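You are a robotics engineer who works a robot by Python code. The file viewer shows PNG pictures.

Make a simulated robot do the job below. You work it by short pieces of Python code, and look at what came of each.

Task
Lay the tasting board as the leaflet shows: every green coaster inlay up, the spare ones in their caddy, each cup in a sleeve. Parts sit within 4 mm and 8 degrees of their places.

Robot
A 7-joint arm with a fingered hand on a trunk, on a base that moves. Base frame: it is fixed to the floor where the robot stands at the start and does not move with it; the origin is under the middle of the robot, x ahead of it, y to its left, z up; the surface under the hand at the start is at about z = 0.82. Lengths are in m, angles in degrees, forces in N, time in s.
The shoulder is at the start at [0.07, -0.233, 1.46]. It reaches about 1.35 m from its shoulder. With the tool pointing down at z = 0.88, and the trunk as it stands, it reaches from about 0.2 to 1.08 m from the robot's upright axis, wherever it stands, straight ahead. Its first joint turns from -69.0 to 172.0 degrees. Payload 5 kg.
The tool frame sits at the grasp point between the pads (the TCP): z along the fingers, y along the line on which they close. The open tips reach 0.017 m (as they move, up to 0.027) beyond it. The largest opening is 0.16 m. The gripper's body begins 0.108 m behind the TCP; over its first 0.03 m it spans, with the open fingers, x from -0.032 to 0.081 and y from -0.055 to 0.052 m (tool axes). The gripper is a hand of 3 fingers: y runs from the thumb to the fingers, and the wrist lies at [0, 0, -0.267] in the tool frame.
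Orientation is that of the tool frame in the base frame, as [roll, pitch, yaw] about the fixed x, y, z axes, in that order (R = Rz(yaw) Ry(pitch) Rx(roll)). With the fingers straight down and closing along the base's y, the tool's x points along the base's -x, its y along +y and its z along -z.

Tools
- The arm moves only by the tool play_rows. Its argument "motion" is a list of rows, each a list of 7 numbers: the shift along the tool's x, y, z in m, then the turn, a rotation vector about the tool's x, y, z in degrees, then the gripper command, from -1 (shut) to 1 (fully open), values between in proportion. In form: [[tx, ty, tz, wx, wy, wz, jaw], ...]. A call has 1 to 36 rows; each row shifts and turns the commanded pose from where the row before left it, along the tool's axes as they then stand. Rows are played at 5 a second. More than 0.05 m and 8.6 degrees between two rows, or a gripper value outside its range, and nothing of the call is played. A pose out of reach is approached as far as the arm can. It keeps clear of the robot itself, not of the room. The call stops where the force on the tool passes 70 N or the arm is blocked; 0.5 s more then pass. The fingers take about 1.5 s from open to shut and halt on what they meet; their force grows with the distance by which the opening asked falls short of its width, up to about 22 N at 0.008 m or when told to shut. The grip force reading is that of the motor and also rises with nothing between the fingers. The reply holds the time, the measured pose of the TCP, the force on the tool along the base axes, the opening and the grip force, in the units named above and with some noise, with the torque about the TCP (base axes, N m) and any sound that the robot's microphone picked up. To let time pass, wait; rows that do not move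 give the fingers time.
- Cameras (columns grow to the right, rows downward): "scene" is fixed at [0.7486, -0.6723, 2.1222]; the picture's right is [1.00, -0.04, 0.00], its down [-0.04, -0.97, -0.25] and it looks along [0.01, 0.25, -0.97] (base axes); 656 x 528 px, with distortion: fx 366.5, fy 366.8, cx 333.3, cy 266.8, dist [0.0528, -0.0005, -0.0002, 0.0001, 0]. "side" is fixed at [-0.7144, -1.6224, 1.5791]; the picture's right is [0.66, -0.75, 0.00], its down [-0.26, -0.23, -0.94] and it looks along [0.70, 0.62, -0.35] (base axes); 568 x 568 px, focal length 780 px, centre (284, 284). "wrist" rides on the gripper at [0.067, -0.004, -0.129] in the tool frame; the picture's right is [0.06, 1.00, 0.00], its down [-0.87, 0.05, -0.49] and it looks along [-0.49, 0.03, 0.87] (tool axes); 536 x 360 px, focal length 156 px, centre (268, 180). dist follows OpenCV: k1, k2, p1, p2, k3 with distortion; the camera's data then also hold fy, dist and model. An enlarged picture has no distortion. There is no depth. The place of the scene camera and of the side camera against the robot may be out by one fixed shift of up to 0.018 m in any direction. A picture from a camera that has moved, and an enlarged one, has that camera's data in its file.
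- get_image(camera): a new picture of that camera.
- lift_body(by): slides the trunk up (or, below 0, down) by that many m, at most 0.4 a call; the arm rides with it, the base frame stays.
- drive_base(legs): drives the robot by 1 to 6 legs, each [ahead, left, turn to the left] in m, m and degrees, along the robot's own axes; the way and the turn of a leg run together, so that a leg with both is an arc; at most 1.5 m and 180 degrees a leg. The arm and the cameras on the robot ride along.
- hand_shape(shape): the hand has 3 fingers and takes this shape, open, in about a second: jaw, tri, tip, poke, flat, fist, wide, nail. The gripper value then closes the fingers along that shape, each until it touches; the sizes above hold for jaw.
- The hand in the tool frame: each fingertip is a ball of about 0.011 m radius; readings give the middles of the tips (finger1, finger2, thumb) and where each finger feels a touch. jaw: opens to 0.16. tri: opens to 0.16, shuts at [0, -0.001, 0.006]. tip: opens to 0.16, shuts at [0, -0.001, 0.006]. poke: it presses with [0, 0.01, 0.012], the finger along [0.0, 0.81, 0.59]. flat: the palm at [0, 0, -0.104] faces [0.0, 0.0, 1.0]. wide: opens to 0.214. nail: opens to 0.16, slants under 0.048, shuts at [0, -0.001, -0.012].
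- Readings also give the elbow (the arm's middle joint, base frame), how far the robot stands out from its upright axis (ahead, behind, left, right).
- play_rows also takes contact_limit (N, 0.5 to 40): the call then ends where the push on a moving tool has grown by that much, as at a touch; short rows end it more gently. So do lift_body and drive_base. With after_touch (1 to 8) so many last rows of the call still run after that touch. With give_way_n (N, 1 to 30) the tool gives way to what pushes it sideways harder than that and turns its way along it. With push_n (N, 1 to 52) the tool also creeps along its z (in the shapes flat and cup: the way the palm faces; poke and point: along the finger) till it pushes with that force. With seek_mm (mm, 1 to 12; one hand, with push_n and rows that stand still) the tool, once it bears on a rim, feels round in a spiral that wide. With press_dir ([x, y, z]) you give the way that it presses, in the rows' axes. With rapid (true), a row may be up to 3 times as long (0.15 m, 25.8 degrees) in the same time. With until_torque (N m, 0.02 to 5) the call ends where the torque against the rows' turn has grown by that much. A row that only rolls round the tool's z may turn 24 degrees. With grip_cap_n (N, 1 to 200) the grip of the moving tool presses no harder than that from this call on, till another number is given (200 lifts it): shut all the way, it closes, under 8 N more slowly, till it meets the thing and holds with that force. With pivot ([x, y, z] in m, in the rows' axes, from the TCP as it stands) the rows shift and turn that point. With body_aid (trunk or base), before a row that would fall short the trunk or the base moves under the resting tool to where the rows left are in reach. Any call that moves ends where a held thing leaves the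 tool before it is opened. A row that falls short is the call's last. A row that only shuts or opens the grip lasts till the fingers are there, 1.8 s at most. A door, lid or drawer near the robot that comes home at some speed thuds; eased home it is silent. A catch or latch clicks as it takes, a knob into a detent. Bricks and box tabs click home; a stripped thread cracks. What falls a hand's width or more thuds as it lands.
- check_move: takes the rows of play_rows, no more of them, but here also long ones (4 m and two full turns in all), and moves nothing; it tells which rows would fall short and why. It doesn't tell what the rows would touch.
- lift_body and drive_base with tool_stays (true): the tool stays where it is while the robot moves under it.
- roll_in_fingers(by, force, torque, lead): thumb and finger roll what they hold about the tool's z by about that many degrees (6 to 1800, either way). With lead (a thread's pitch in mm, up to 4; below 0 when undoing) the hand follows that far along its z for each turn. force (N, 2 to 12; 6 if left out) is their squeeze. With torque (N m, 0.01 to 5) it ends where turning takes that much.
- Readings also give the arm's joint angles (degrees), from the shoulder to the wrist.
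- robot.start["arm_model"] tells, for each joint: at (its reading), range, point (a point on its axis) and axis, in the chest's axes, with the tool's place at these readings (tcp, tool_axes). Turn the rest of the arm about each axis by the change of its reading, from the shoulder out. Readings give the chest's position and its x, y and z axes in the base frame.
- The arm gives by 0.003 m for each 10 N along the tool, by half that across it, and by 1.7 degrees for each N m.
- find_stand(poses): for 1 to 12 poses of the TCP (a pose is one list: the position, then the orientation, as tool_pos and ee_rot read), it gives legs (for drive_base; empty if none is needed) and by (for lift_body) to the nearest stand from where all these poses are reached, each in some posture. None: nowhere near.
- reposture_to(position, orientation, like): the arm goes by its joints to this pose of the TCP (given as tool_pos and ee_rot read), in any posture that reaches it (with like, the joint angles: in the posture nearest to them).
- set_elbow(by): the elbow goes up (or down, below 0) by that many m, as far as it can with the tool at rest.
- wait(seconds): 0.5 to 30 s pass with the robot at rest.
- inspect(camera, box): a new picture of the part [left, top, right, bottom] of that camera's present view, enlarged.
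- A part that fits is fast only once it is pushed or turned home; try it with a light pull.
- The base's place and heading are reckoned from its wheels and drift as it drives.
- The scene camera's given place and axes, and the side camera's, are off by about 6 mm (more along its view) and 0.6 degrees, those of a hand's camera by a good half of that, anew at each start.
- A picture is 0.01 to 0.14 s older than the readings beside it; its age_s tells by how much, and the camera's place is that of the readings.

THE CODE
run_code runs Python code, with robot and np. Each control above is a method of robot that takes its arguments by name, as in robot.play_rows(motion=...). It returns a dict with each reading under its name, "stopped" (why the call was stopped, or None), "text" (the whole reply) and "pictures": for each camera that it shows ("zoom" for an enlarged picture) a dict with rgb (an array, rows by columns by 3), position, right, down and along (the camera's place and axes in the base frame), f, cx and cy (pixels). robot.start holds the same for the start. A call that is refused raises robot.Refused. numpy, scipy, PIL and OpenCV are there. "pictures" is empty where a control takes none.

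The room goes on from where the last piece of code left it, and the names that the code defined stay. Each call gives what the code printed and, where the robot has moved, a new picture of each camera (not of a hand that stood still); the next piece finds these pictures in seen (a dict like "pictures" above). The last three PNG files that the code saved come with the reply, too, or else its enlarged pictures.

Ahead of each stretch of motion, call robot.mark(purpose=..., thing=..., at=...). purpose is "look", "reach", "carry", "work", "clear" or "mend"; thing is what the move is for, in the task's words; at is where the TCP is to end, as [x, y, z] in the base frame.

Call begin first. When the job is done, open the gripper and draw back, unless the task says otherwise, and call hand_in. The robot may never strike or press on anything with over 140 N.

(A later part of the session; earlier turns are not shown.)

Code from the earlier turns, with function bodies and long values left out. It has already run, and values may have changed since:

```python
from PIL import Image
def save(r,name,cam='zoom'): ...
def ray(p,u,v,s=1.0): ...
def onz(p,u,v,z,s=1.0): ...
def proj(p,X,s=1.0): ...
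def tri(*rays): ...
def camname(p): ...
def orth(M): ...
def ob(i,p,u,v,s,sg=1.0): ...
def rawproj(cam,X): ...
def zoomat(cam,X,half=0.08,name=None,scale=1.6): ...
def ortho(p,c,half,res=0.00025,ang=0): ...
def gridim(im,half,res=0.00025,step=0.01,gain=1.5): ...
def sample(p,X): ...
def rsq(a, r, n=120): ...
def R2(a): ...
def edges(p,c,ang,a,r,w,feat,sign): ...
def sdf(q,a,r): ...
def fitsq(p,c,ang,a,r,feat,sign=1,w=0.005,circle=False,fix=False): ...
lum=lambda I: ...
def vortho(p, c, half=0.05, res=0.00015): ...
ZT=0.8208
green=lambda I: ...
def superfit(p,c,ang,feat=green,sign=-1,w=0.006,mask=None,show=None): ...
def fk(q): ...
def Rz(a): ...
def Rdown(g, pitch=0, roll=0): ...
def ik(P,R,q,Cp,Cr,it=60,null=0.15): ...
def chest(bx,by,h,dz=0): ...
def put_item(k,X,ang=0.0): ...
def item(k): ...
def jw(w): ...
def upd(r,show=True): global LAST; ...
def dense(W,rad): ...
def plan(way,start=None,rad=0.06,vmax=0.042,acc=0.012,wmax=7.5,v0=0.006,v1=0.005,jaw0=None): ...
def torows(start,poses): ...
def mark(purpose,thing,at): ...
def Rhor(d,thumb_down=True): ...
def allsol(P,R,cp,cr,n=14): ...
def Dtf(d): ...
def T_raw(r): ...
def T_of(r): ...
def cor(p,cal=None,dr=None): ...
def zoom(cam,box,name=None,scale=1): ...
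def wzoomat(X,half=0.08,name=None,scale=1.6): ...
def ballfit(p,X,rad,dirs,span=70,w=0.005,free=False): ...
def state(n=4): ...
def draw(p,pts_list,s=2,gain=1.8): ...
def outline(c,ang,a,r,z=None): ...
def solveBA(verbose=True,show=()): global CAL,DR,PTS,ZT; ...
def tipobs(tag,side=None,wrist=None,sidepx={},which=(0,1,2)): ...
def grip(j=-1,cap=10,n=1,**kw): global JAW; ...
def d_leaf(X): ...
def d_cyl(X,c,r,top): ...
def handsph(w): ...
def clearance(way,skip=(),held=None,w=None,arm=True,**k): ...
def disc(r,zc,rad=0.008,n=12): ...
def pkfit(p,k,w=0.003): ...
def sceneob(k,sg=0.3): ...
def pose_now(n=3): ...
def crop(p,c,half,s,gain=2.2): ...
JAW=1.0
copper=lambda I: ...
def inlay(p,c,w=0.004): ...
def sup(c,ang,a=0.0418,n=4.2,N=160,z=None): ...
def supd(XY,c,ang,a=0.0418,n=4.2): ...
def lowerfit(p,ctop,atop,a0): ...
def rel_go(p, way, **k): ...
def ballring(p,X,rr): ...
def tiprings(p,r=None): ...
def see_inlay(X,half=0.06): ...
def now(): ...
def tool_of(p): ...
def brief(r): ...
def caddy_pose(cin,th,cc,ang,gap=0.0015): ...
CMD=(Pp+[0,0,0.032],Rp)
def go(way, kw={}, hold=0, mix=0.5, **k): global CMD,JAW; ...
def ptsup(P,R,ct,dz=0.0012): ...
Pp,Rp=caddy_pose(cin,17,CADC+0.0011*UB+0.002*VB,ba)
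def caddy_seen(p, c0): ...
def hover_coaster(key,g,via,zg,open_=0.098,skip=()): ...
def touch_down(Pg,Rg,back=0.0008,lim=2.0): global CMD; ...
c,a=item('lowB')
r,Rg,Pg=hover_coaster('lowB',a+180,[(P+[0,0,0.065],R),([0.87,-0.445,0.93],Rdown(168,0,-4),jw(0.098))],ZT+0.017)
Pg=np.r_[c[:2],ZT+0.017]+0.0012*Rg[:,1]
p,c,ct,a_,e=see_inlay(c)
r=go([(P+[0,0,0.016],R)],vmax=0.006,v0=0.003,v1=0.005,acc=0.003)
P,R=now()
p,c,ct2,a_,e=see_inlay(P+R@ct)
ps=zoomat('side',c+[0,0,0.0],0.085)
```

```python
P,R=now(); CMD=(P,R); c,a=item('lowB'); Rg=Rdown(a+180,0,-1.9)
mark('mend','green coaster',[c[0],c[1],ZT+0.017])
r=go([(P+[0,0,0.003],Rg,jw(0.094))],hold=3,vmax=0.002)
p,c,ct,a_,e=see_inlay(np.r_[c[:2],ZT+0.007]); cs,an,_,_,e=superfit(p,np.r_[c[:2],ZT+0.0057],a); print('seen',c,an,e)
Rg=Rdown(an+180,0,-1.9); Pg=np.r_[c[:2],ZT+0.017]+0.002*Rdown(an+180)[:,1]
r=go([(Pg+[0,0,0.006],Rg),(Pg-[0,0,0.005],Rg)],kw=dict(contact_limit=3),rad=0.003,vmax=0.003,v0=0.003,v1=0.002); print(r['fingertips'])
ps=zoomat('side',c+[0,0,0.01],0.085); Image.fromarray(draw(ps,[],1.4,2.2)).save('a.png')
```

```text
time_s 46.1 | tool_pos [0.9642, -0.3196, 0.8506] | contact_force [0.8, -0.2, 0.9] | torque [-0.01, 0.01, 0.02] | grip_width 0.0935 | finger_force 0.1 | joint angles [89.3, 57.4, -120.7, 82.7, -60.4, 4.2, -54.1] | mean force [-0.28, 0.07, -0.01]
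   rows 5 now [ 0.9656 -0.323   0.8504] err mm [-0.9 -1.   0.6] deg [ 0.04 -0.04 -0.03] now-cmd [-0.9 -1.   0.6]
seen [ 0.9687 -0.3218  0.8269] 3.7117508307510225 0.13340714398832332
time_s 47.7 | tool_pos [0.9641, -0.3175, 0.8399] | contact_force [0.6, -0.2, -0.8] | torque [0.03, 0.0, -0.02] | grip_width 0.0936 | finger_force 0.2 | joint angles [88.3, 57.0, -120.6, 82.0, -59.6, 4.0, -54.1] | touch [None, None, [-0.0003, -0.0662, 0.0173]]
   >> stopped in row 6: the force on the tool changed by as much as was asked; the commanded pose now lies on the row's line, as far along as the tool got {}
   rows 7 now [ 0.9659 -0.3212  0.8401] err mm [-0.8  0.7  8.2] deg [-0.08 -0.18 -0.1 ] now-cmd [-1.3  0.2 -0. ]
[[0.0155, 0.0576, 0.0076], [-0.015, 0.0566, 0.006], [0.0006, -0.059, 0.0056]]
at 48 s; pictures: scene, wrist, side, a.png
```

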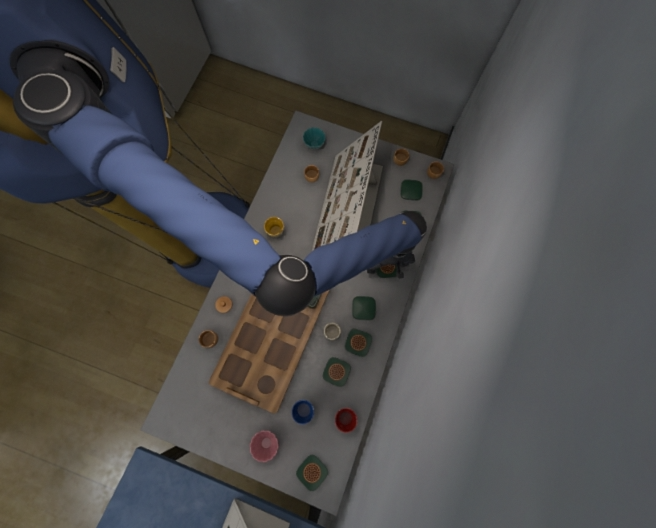

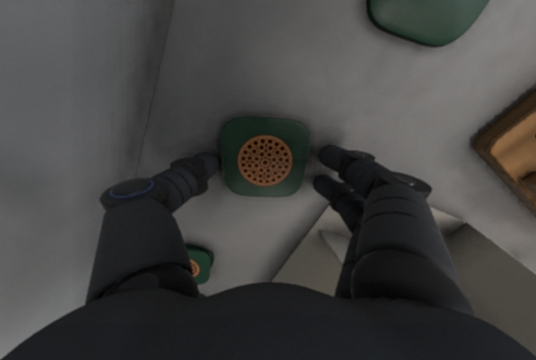

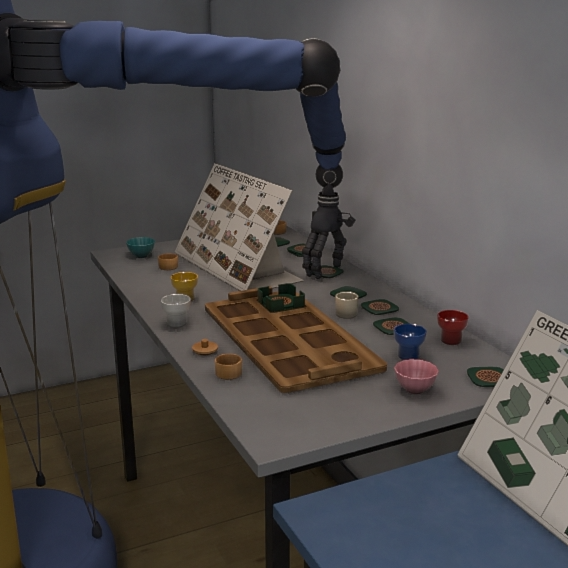

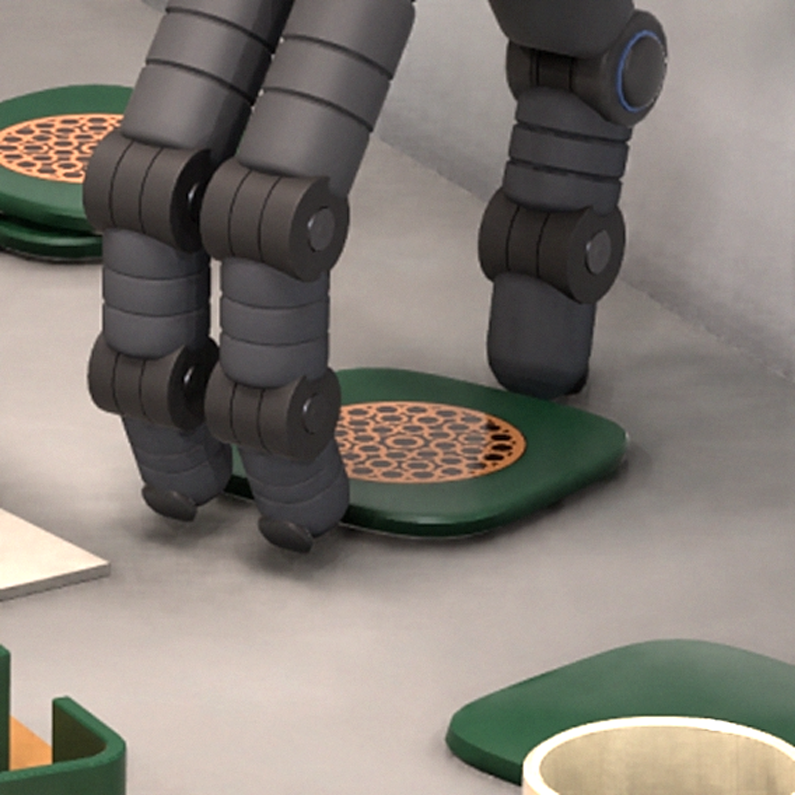

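```python
def press_close(pre=[],cap=5,push=3):
    global JAW,CMD
    rows=pre+[[0,0,0,0,0,0,JAW]]*2+[[0,0,0,0,0,0,-1]]*2
    r=upd(robot.play_rows(motion=rows,grip_cap_n=cap,push_n=push)); JAW=-1; CMD=now(); 
    t=r.get('touch') or [None]*3
    print('   tips',r['fingertips'],'angles',[None if k is None else round(float(np.degrees(np.arctan2(k[2]-f[2],abs(k[1]-f[1])))),0) for k,f in zip(t,r['fingertips'])])
    return r
r=press_close([[0,0,0.001,0.9,0,0,JAW]])
p,c,ct,a_,e=see_inlay(c); print('in hand',ct*1000,now()[0],r['ee_rot'])
ps=zoomat('side',c+[0,0,0.01],0.085); Image.fromarray(draw(ps,[],1.4,2.2)).save('a.png')
```

```text
time_s 49.2 | tool_pos [0.9648, -0.3187, 0.838] | contact_force [1.6, -0.4, 3.4] | torque [0.03, -0.05, -0.01] | grip_width 0.0777 | finger_force 0.0 | joint angles [88.1, 57.5, -120.4, 82.8, -58.6, 2.8, -53.9] | mean force [0.43, 0.13, 2.42] | touch [[0.0154, 0.0406, 0.0123], [-0.0153, 0.0474, 0.0158], [-0.0003, -0.0545, 0.0153]]
   tips [[0.0147, 0.0478, 0.006], [-0.016, 0.049, 0.0063], [0.0003, -0.0522, 0.0035]] angles [41.0, 80.0, 79.0]
in hand [ 0.5658 -1.2752 11.0043] [ 0.9656 -0.321   0.838 ] [179.2, 0.0, -86.3]
at 49 s; pictures: scene, wrist, side, a.png
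```

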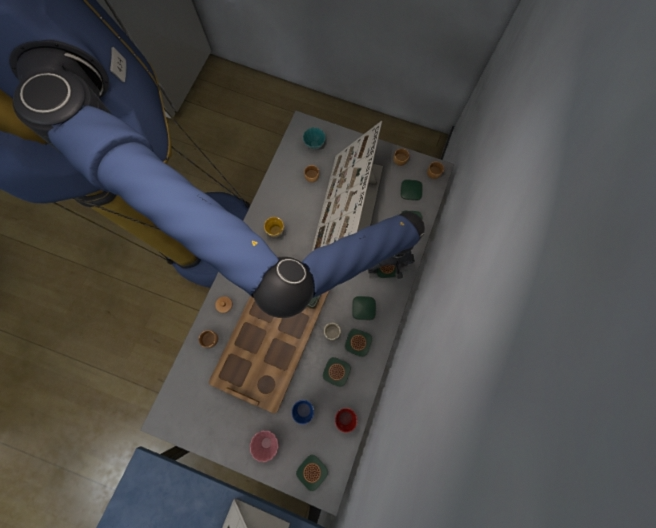

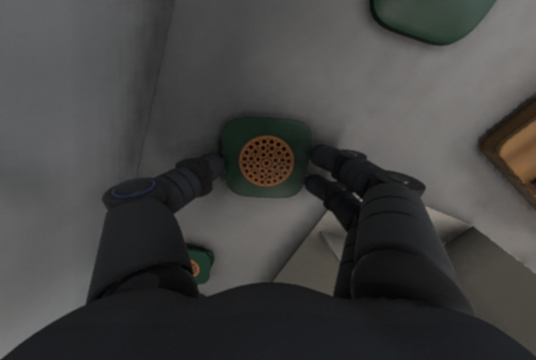

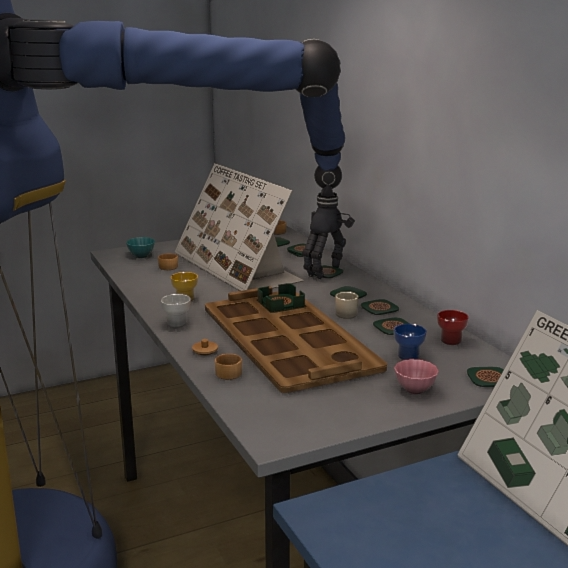

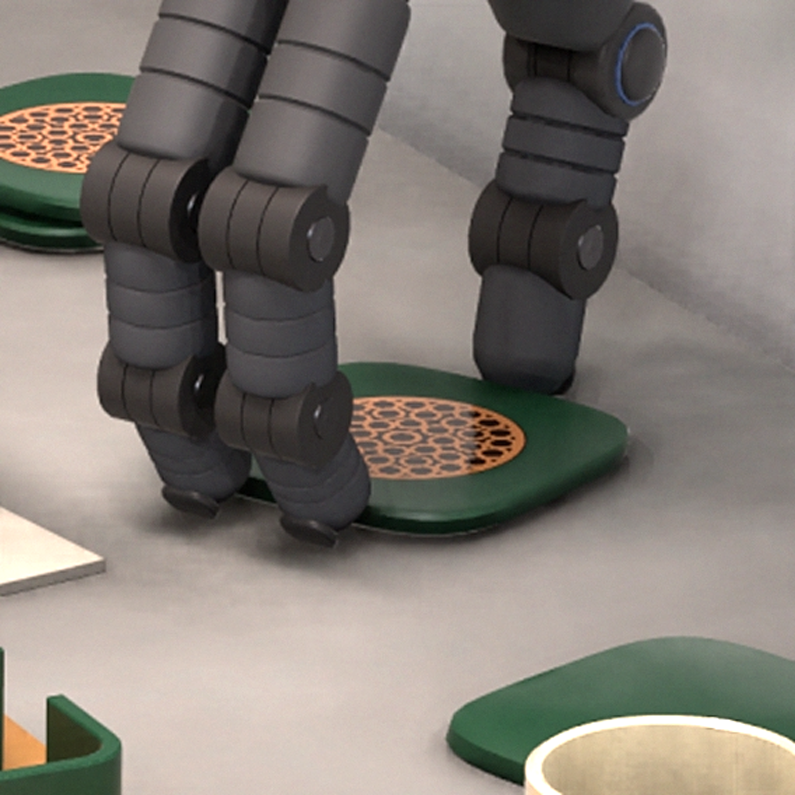

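```python
r=upd(robot.play_rows(motion=[[0,0,0,0,0,0,-1]]*4,grip_cap_n=5,push_n=3)); CMD=now(); print(r['fingertips'],now()[0])
```

```text
time_s 50.2 | tool_pos [0.9654, -0.319, 0.8387] | contact_force [0.1, 0.7, 2.9] | torque [-0.02, -0.04, 0.0] | grip_width 0.0753 | finger_force 4.5 | joint angles [88.1, 57.5, -120.4, 82.8, -58.7, 2.9, -54.0] | mean force [0.25, 0.15, 3.91] | touch [[0.0151, 0.0413, 0.0125], [-0.0146, 0.0396, 0.0119], [0.0002, -0.0455, 0.0117]]
[[0.0148, 0.0478, 0.0071], [-0.0148, 0.0471, 0.0059], [0.0005, -0.0504, 0.0052]] [ 0.9659 -0.3211  0.8387]
at 50 s; pictures: scene, wrist, side
```

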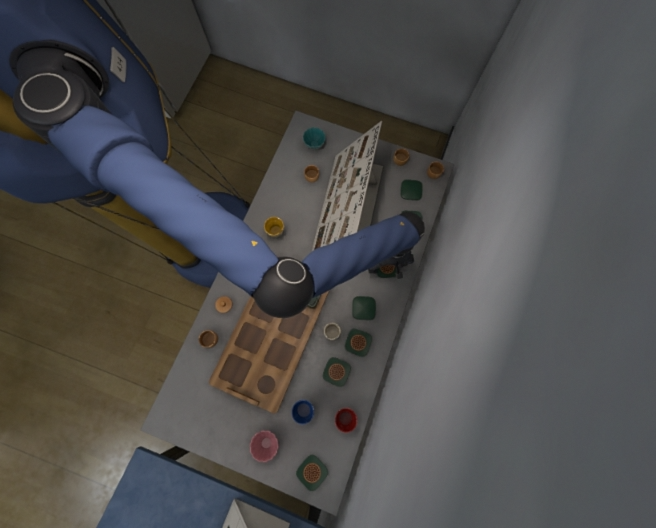

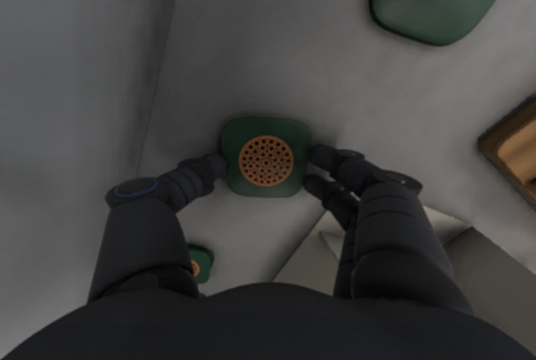

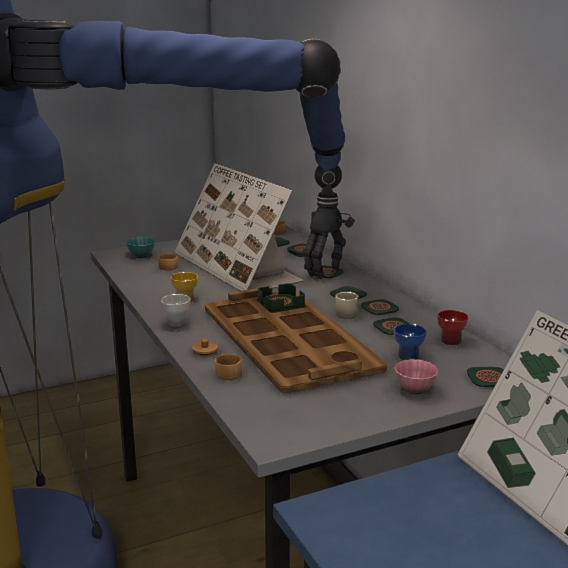

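```python
def angles(r):
    t=r.get('touch') or [None]*3
    print('   tips',r['fingertips'],'angles',[None if k is None else round(float(np.degrees(np.arctan2(k[2]-f[2],abs(k[1]-f[1])))),0) for k,f in zip(t,r['fingertips'])])
P,R=now(); mark('carry','spare green coaster',Pp)
r=go([(P+[0,0,0.010],R)],vmax=0.004,v0=0.002,v1=0.004,acc=0.002,hold=2); angles(r)
ps=zoomat('side',c+[0,0,0.01],0.075); Image.fromarray(draw(ps,[],1.6,2.2)).save('a.png')
```

```text
time_s 51.5 | tool_pos [0.9648, -0.318, 0.8449] | contact_force [0.8, -0.1, -0.6] | torque [-0.02, 0.01, -0.01] | grip_width 0.0498 | finger_force 0.0 | joint angles [88.6, 57.7, -120.2, 83.1, -59.5, 3.0, -53.9] | mean force [-0.2, 0.91, -0.35]
   >> stopped in row 5: the held thing left the tool; the commanded pose is now the measured one {}
   rows 5 now [ 0.9649 -0.3214  0.8441] err mm [-0.9 -0.3 -4.6] deg [-0.06  0.32 -0.06] now-cmd [-0.9 -0.3  0. ]
   tips [[0.015, 0.0358, 0.0069], [-0.0153, 0.0356, 0.0069], [-0.0002, -0.0371, 0.0058]] angles [None, None, None]
at 52 s; pictures: scene, wrist, side, a.png
```

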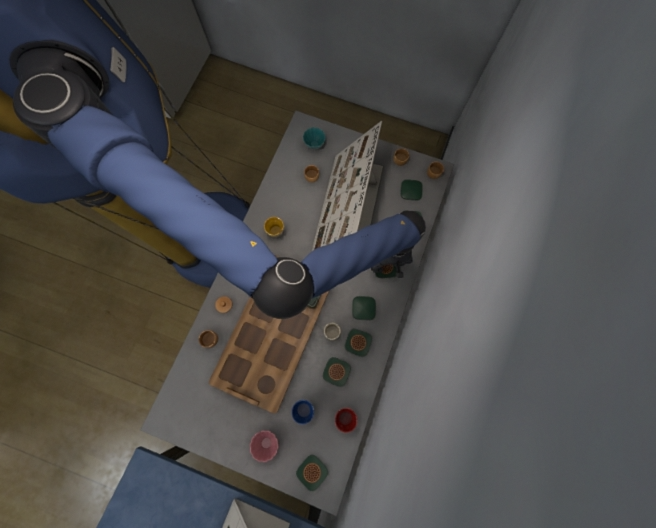

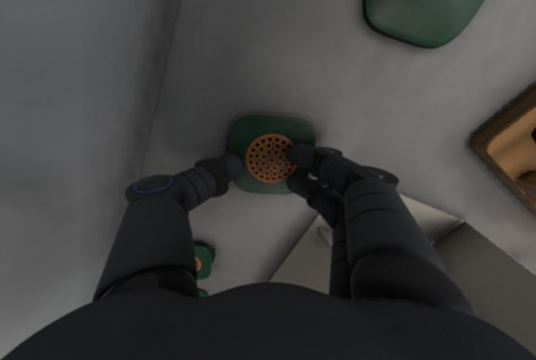

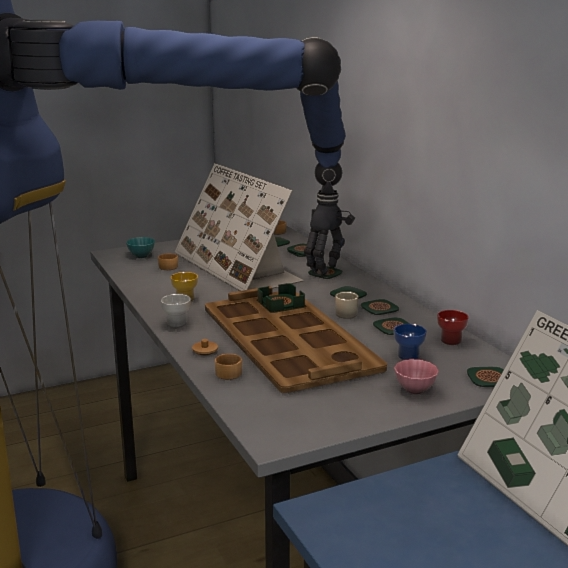

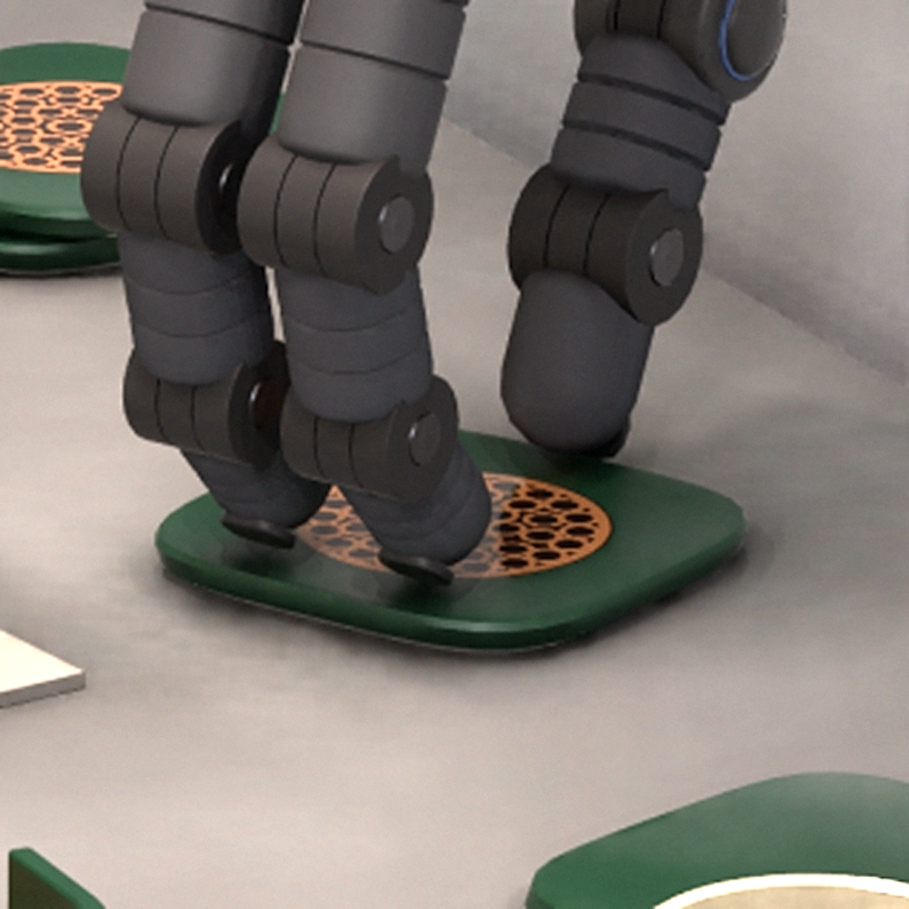

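```python
P,R=now(); CMD=(P,R); Rg=Rdown(183.7)
mark('mend','green coaster',[0.963,-0.322,ZT+0.012])
r=go([(P+[0,0,0.012],Rg)],vmax=0.006)
r=upd(robot.hand_shape(shape='nail')); JAW=1.0
p,c,ct,a_,e=see_inlay(np.array([0.964,-0.322,ZT+0.007])); cs,an,_,_,e=superfit(p,np.r_[c[:2],ZT+0.0057],3.7); print('seen',c,an,e,ct*1000)
r=grip(jw(0.098),5); print(r['fingertips'])
ps=zoomat('side',c+[0,0,0.025],0.085); Image.fromarray(draw(ps,tiprings(ps),1.8,2.2)).save('a.png')
pw=zoom('wrist',[140,90,400,250]); Image.fromarray(draw(pw,[],1.8,2.5)).save('b.png')
```

```text
time_s 55.4 | tool_pos [0.9639, -0.3169, 0.8569] | contact_force [0.4, -0.2, 0.3] | torque [0.0, -0.01, -0.02] | grip_width 0.0005 | finger_force 0.1 | joint angles [89.5, 58.6, -119.8, 84.7, -59.9, 2.1, -53.6]
   rows 3 now [ 0.9673 -0.3207  0.858 ] err mm [2.4 0.7 2. ] deg [-0.11  0.11 -0.03] now-cmd [2.4 0.7 2. ]
time_s 56.3 | tool_pos [0.9638, -0.317, 0.8569] | contact_force [0.1, -0.4, 0.2] | torque [0.0, -0.01, -0.01] | grip_width 0.1598 | finger_force 0.1 | joint angles [89.5, 58.6, -119.8, 84.7, -60.0, 2.1, -53.6]
seen [ 0.962  -0.3223  0.8269] 3.7977310244222022 0.11963330718521917 [ 1.1242  5.0855 31.0801]
time_s 58.6 | tool_pos [0.9638, -0.317, 0.8568] | contact_force [0.2, 0.3, 0.0] | torque [0.0, -0.02, 0.03] | grip_width 0.098 | finger_force 0.1 | joint angles [89.5, 58.6, -119.8, 84.7, -59.9, 2.1, -53.6] | mean force [-0.22, 0.04, 0.13]
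[[0.015, 0.0592, 0.0057], [-0.0148, 0.0599, 0.0075], [-0.0004, -0.0615, 0.0055]]
at 59 s; pictures: scene, wrist, side, a.png, b.png
```

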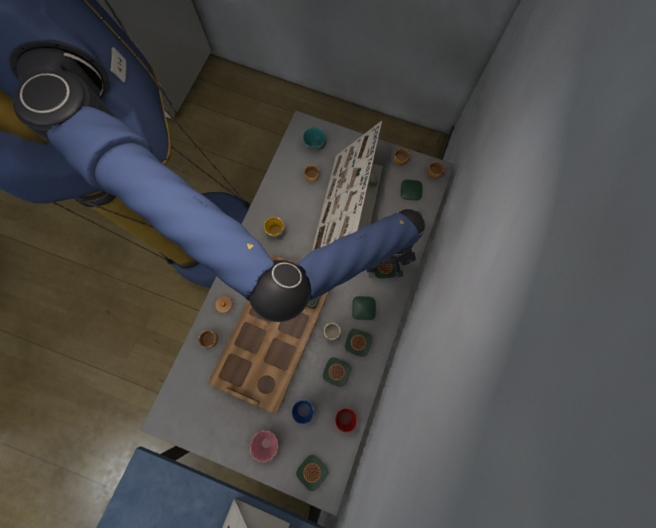

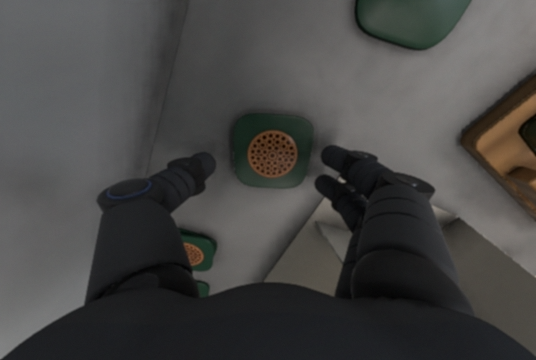

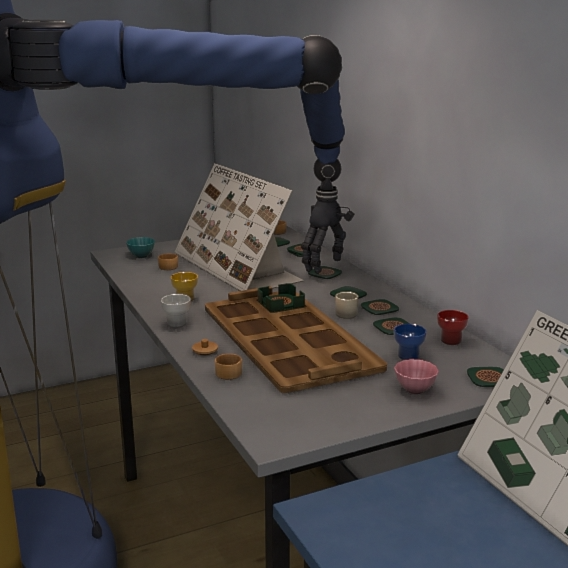

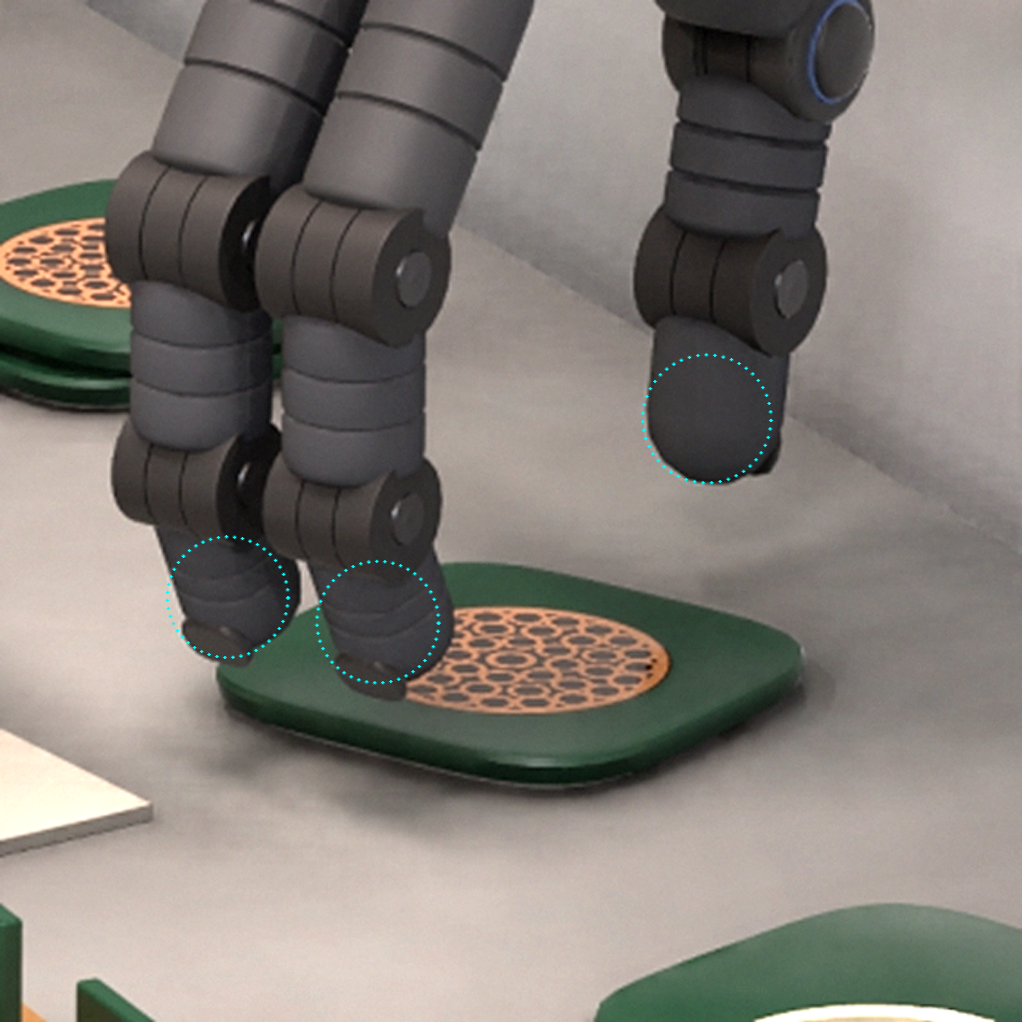

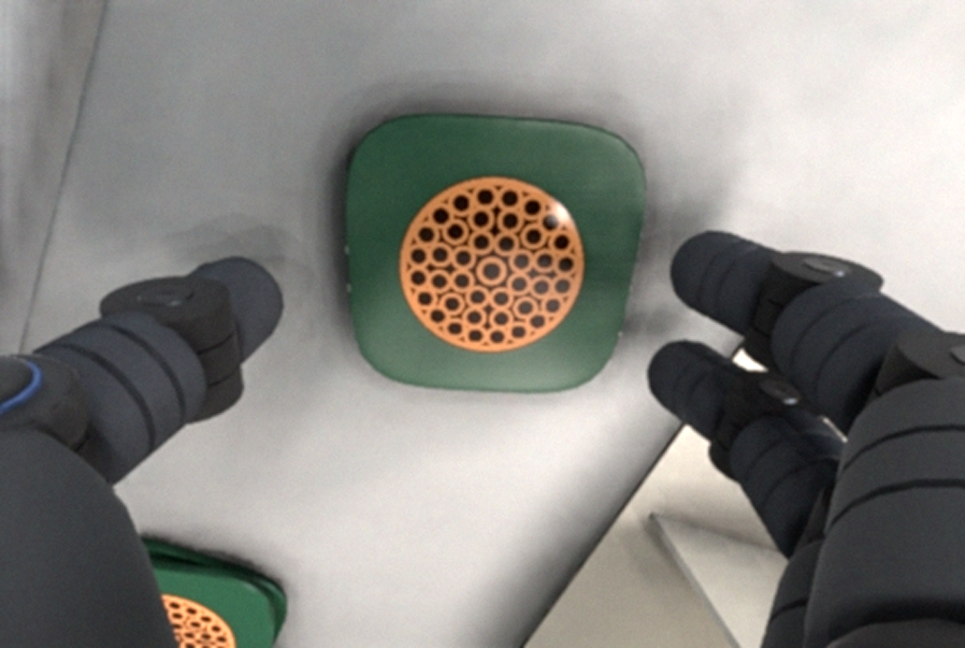

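```python
CMD=now(); Rg=Rdown(an+180); Pg=np.r_[c[:2],ZT+0.023]+0.0025*Rg[:,1]
mark('mend','green coaster',Pg)
r=go([(Pg+[0,0,0.008],Rg,jw(0.067))],hold=3,vmax=0.004); print(r['fingertips'])
p,c2,ct,a_,e=see_inlay(c); print('in hand',ct*1000)
ps=zoomat('side',c+[0,0,0.015],0.07); Image.fromarray(draw(ps,[],1.8,2.2)).save('a.png')
```

```text
time_s 60.0 | tool_pos [0.9558, -0.319, 0.8507] | contact_force [0.1, 0.3, -0.2] | torque [0.01, -0.02, 0.03] | grip_width 0.0697 | finger_force 5.0 | joint angles [89.0, 59.4, -119.8, 85.9, -59.2, 1.1, -53.3] | mean force [-0.06, 0.3, 0.09]
   rows 6 now [ 0.9568 -0.3217  0.8515] err mm [-2.7  0.8  0.5] deg [ 0.06 -0.23 -0.03] now-cmd [-2.7  0.8  0.5]
[[0.0152, 0.0435, 0.0042], [-0.0147, 0.0441, 0.0043], [-0.0003, -0.044, 0.0028]]
in hand [ 0.4268 -2.7042 24.5178]
at 60 s; pictures: scene, wrist, side, a.png
```

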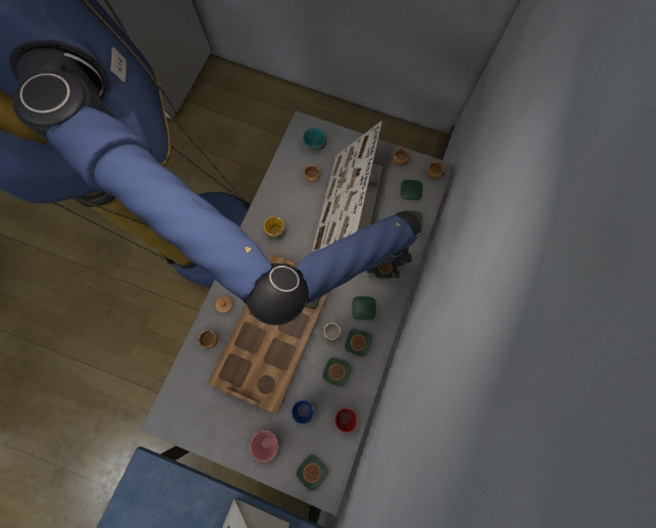

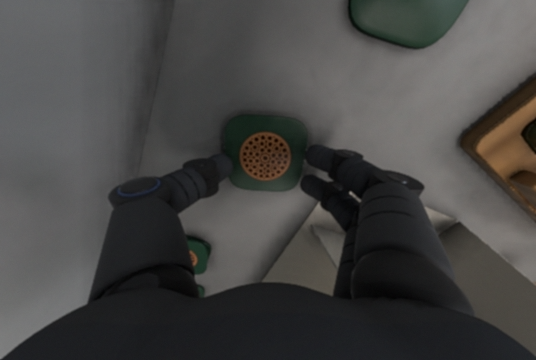

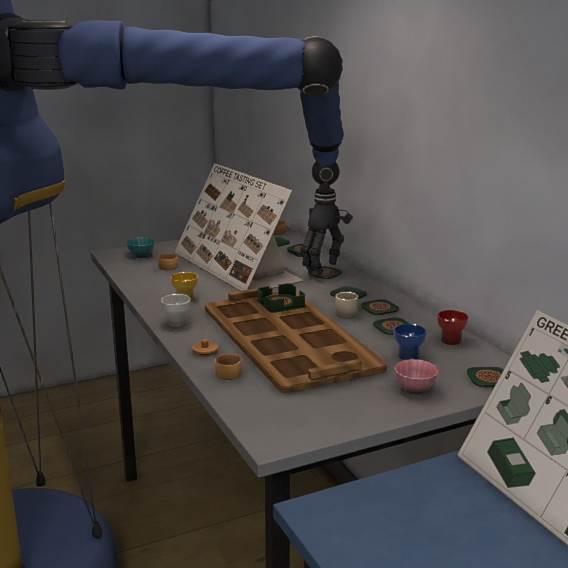

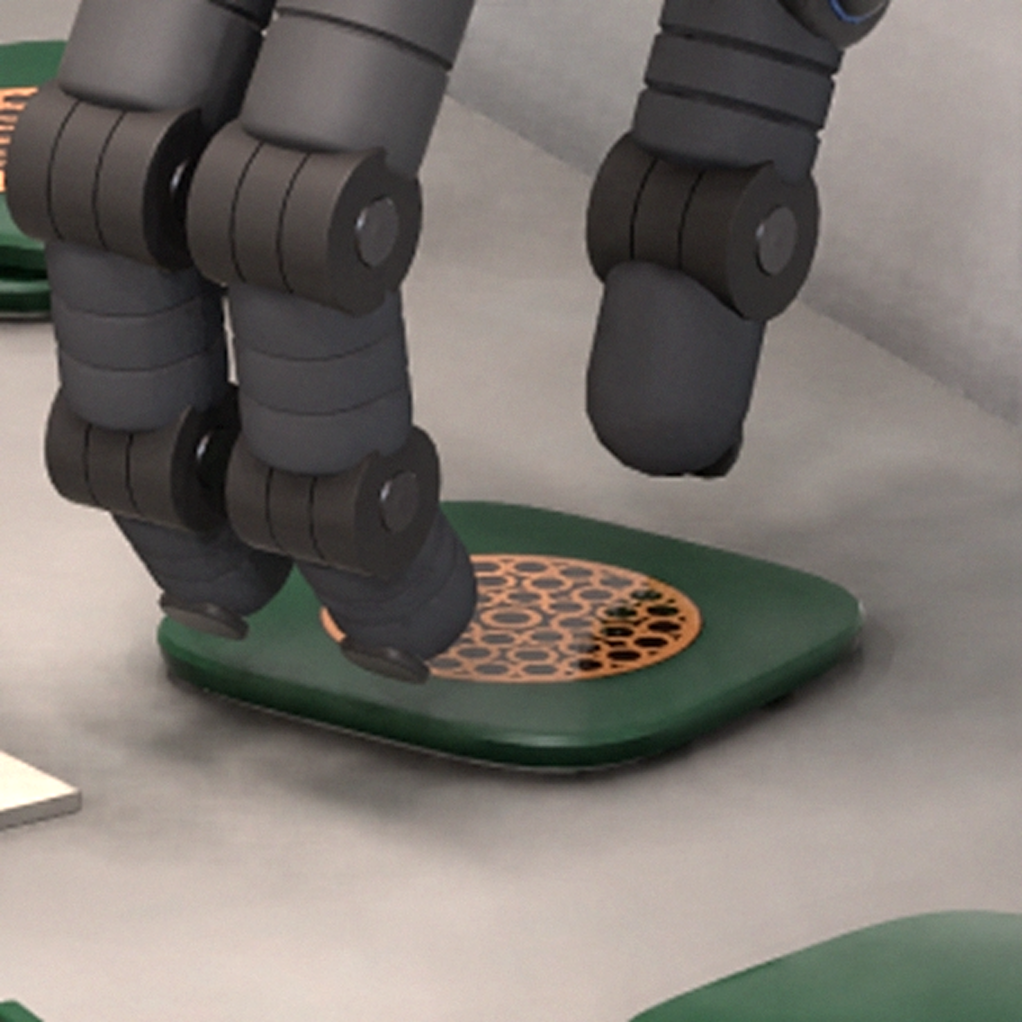

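```python
r=upd(robot.hand_shape(shape='tip'),False); JAW=1.0
P,R=now()
r=grip(jw(0.068),10); print(r['fingertips'])
p,c2,ct,a_,e=see_inlay(c); print('in hand',ct*1000)
P,R=tool_of(p); Rg=Rdown(an+180); Pg=np.r_[c2[:2],ZT+0.022]+0.0027*Rg[:,1]
CMD=(P,R)
r=go([(Pg+[0,0,0.005],Rg),(Pg-[0,0,0.005],Rg)],kw=dict(contact_limit=2.5),mix=0,rad=0.002,vmax=0.002,v0=0.002,v1=0.002); angles(r)
p,c2,ct,a_,e=see_inlay(c); print('in hand',ct*1000)
ps=zoomat('side',c+[0,0,0.012],0.07); Image.fromarray(draw(ps,[],1.8,2.2)).save('a.png')
```

```text
time_s 63.4 | tool_pos [0.9559, -0.319, 0.8506] | contact_force [0.9, -0.3, -0.4] | torque [-0.03, 0.04, 0.01] | grip_width 0.0672 | finger_force 0.0 | joint angles [89.0, 59.4, -119.8, 85.9, -59.2, 1.1, -53.3] | mean force [0.02, -0.04, -0.03]
[[0.0149, 0.0447, 0.006], [-0.0151, 0.044, 0.0055], [-0.0001, -0.0462, 0.0048]]
in hand [ 0.4462 -2.6777 24.4153]
time_s 65.4 | tool_pos [0.9564, -0.3211, 0.842] | contact_force [0.4, 0.3, 0.9] | torque [0.01, 0.0, 0.01] | grip_width 0.0681 | finger_force 0.1 | joint angles [88.1, 59.0, -119.7, 85.0, -58.5, 1.1, -53.7] | touch [[0.0151, 0.0391, 0.015], [-0.0153, 0.0397, 0.015], [-0.0011, -0.0424, 0.0154]]
   >> stopped in row 7: the force on the tool changed by as much as was asked; the commanded pose now lies on the row's line, as far along as the tool got {}
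   rows 8 now [ 0.9598 -0.3232  0.8429] err mm [ 2.8 -1.   6. ] deg [-0.11 -0.3  -0.13] now-cmd [ 2.8 -1.  -0. ]
   tips [[0.0155, 0.0443, 0.0065], [-0.0151, 0.044, 0.0055], [0.0007, -0.0456, 0.0035]] angles [59.0, 66.0, 75.0]
in hand [-1.0855 -1.4202 16.0044]
at 65 s; pictures: scene, wrist, side, a.png
```

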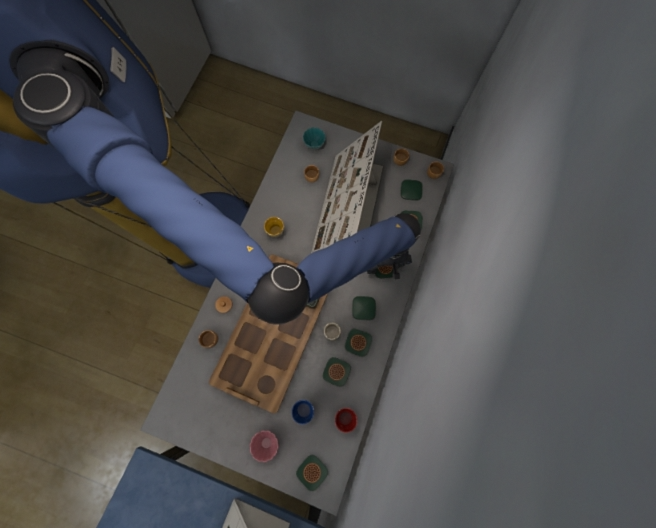

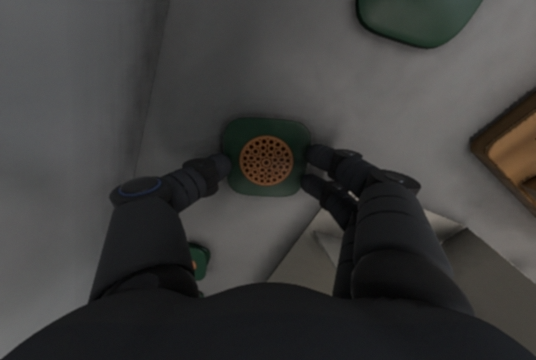

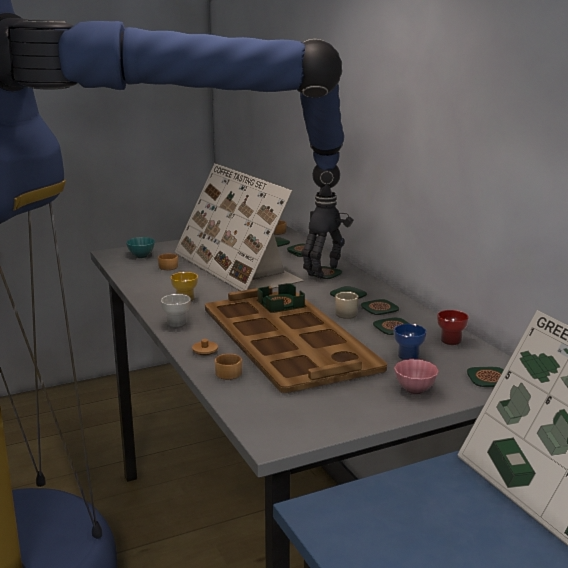

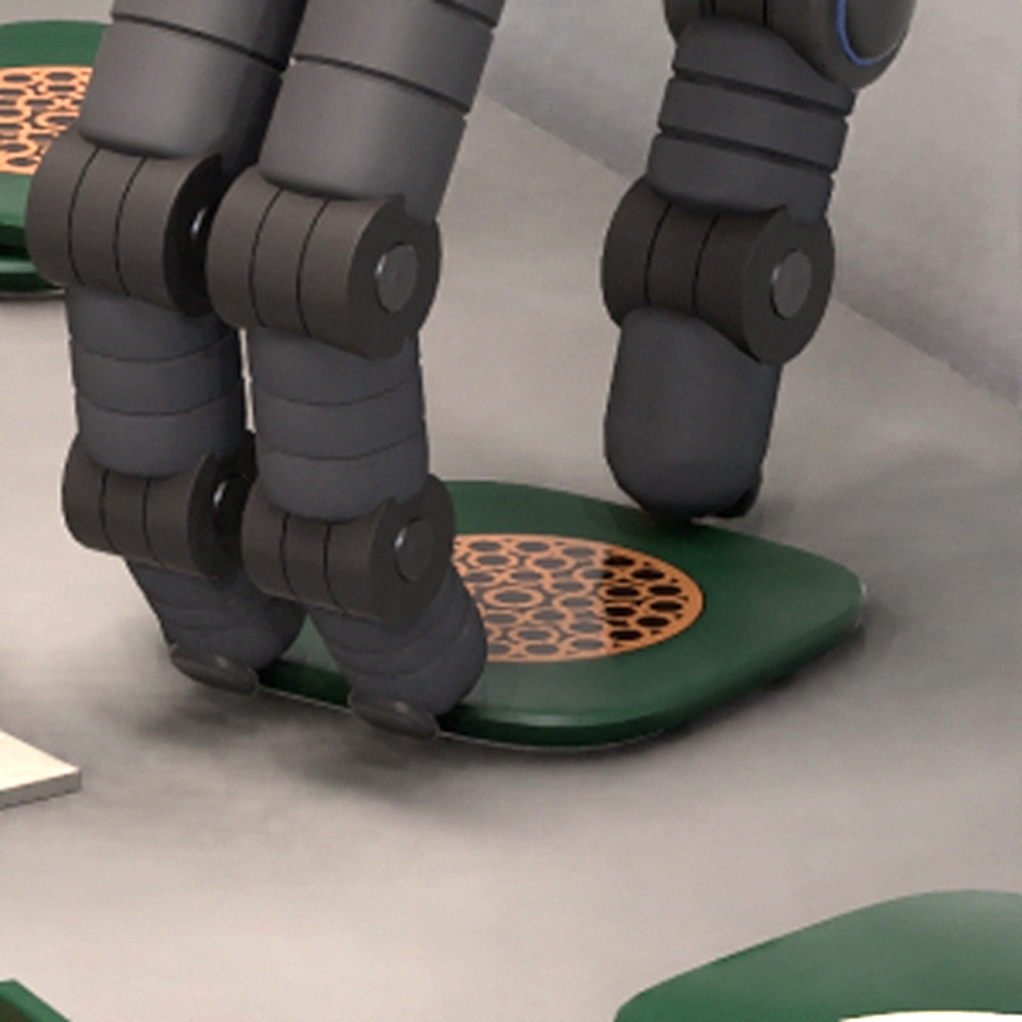

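```python
r=upd(robot.play_rows(motion=[[0,0,0,0,0,0,JAW]]*2+[[0,0,0,0,0,0,-1]]*5,grip_cap_n=6,push_n=3)); JAW=-1; CMD=now(); angles(r); print(CMD[0])
p,c2,ct,a_,e=see_inlay(c); print('in hand',ct*1000)
ps=zoomat('side',c+[0,0,0.012],0.07); Image.fromarray(draw(ps,[],1.8,2.2)).save('a.png')
```

```text
time_s 67.4 | tool_pos [0.9579, -0.3212, 0.843] | contact_force [0.5, 0.5, 1.9] | torque [-0.02, 0.09, 0.0] | grip_width 0.0565 | finger_force 5.4 | joint angles [88.1, 59.0, -119.6, 84.7, -58.8, 1.5, -53.8] | mean force [-0.34, 0.19, 3.74] | touch [[0.0111, 0.0396, 0.0177], [-0.0113, 0.0393, 0.018], [-0.0046, -0.0442, 0.0175]]
   tips [[0.0144, 0.0401, 0.006], [-0.0149, 0.0398, 0.006], [-0.0001, -0.04, 0.0048]] angles [88.0, 88.0, 72.0]
[ 0.9584 -0.3248  0.8435]
in hand [-0.7274 -2.6945 16.5936]
at 67 s; pictures: scene, wrist, side, a.png
```

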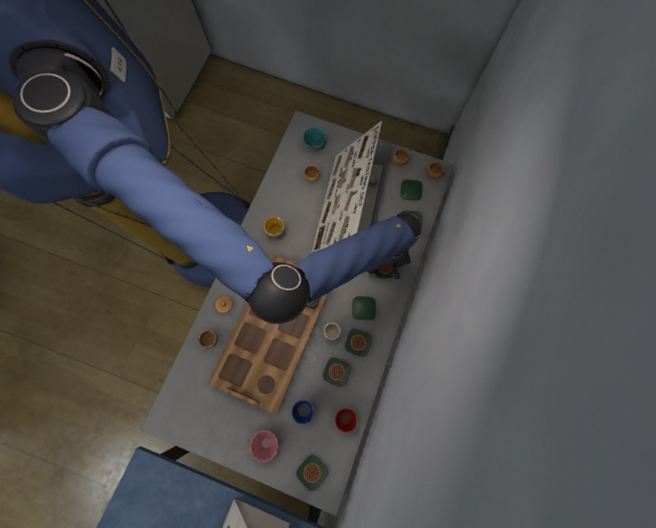

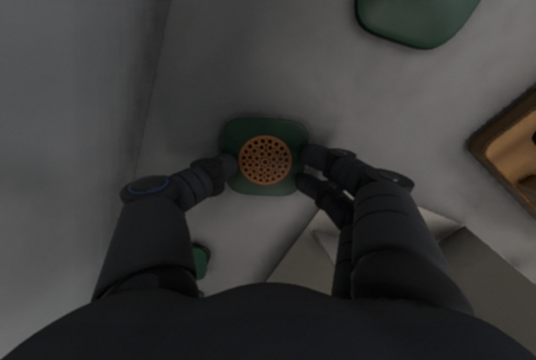

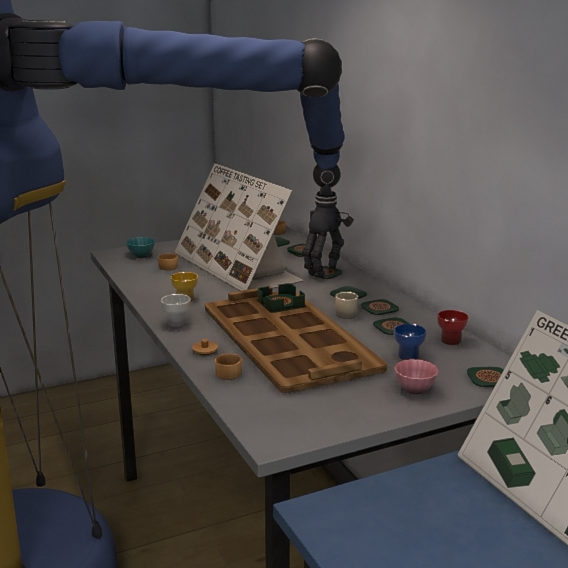

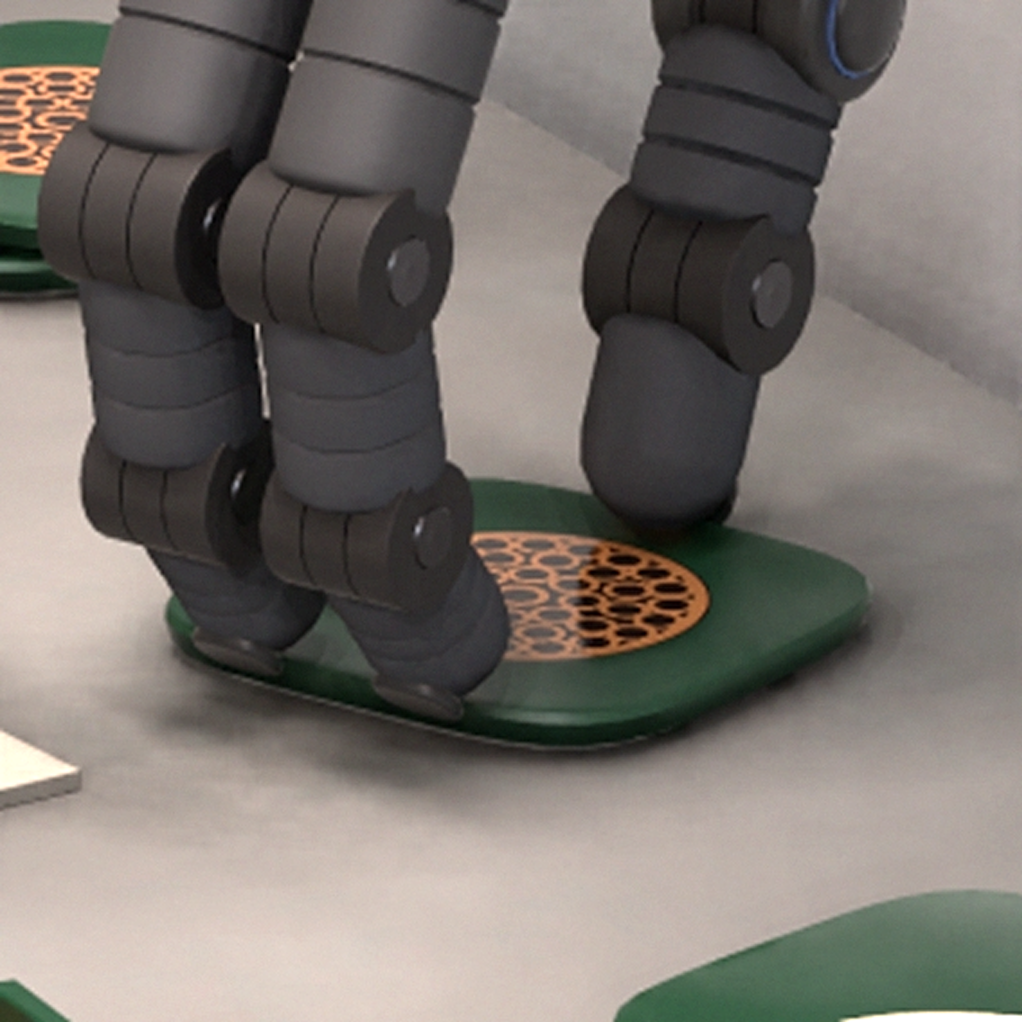

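```python
P,R=now(); mark('carry','spare green coaster',Pp)
r=go([(P+[0,0,0.010],R)],vmax=0.004,v0=0.002,v1=0.004,acc=0.002,hold=2); angles(r)
ps=zoomat('side',c+[0,0,0.015],0.07); Image.fromarray(draw(ps,[],1.6,2.2)).save('a.png')
```

```text
time_s 68.4 | tool_pos [0.9566, -0.3213, 0.8522] | contact_force [0.2, 0.3, -0.1] | torque [-0.02, 0.06, 0.0] | grip_width 0.0561 | finger_force 5.7 | joint angles [88.8, 59.4, -119.3, 85.5, -59.6, 1.3, -53.7] | mean force [0.22, -0.2, 0.03] | touch [[0.0102, 0.0392, 0.0174], [-0.0097, 0.039, 0.0181], [-0.0046, -0.043, 0.0182]]
   rows 5 now [ 0.9593 -0.3242  0.8526] err mm [ 0.9  0.6 -1. ] deg [ 0.06 -0.15  0.11] now-cmd [ 0.9  0.6 -1. ]
   tips [[0.0144, 0.0401, 0.006], [-0.0149, 0.0398, 0.006], [-0.0001, -0.04, 0.0048]] angles [85.0, 86.0, 77.0]
at 68 s; pictures: scene, wrist, side, a.png
```

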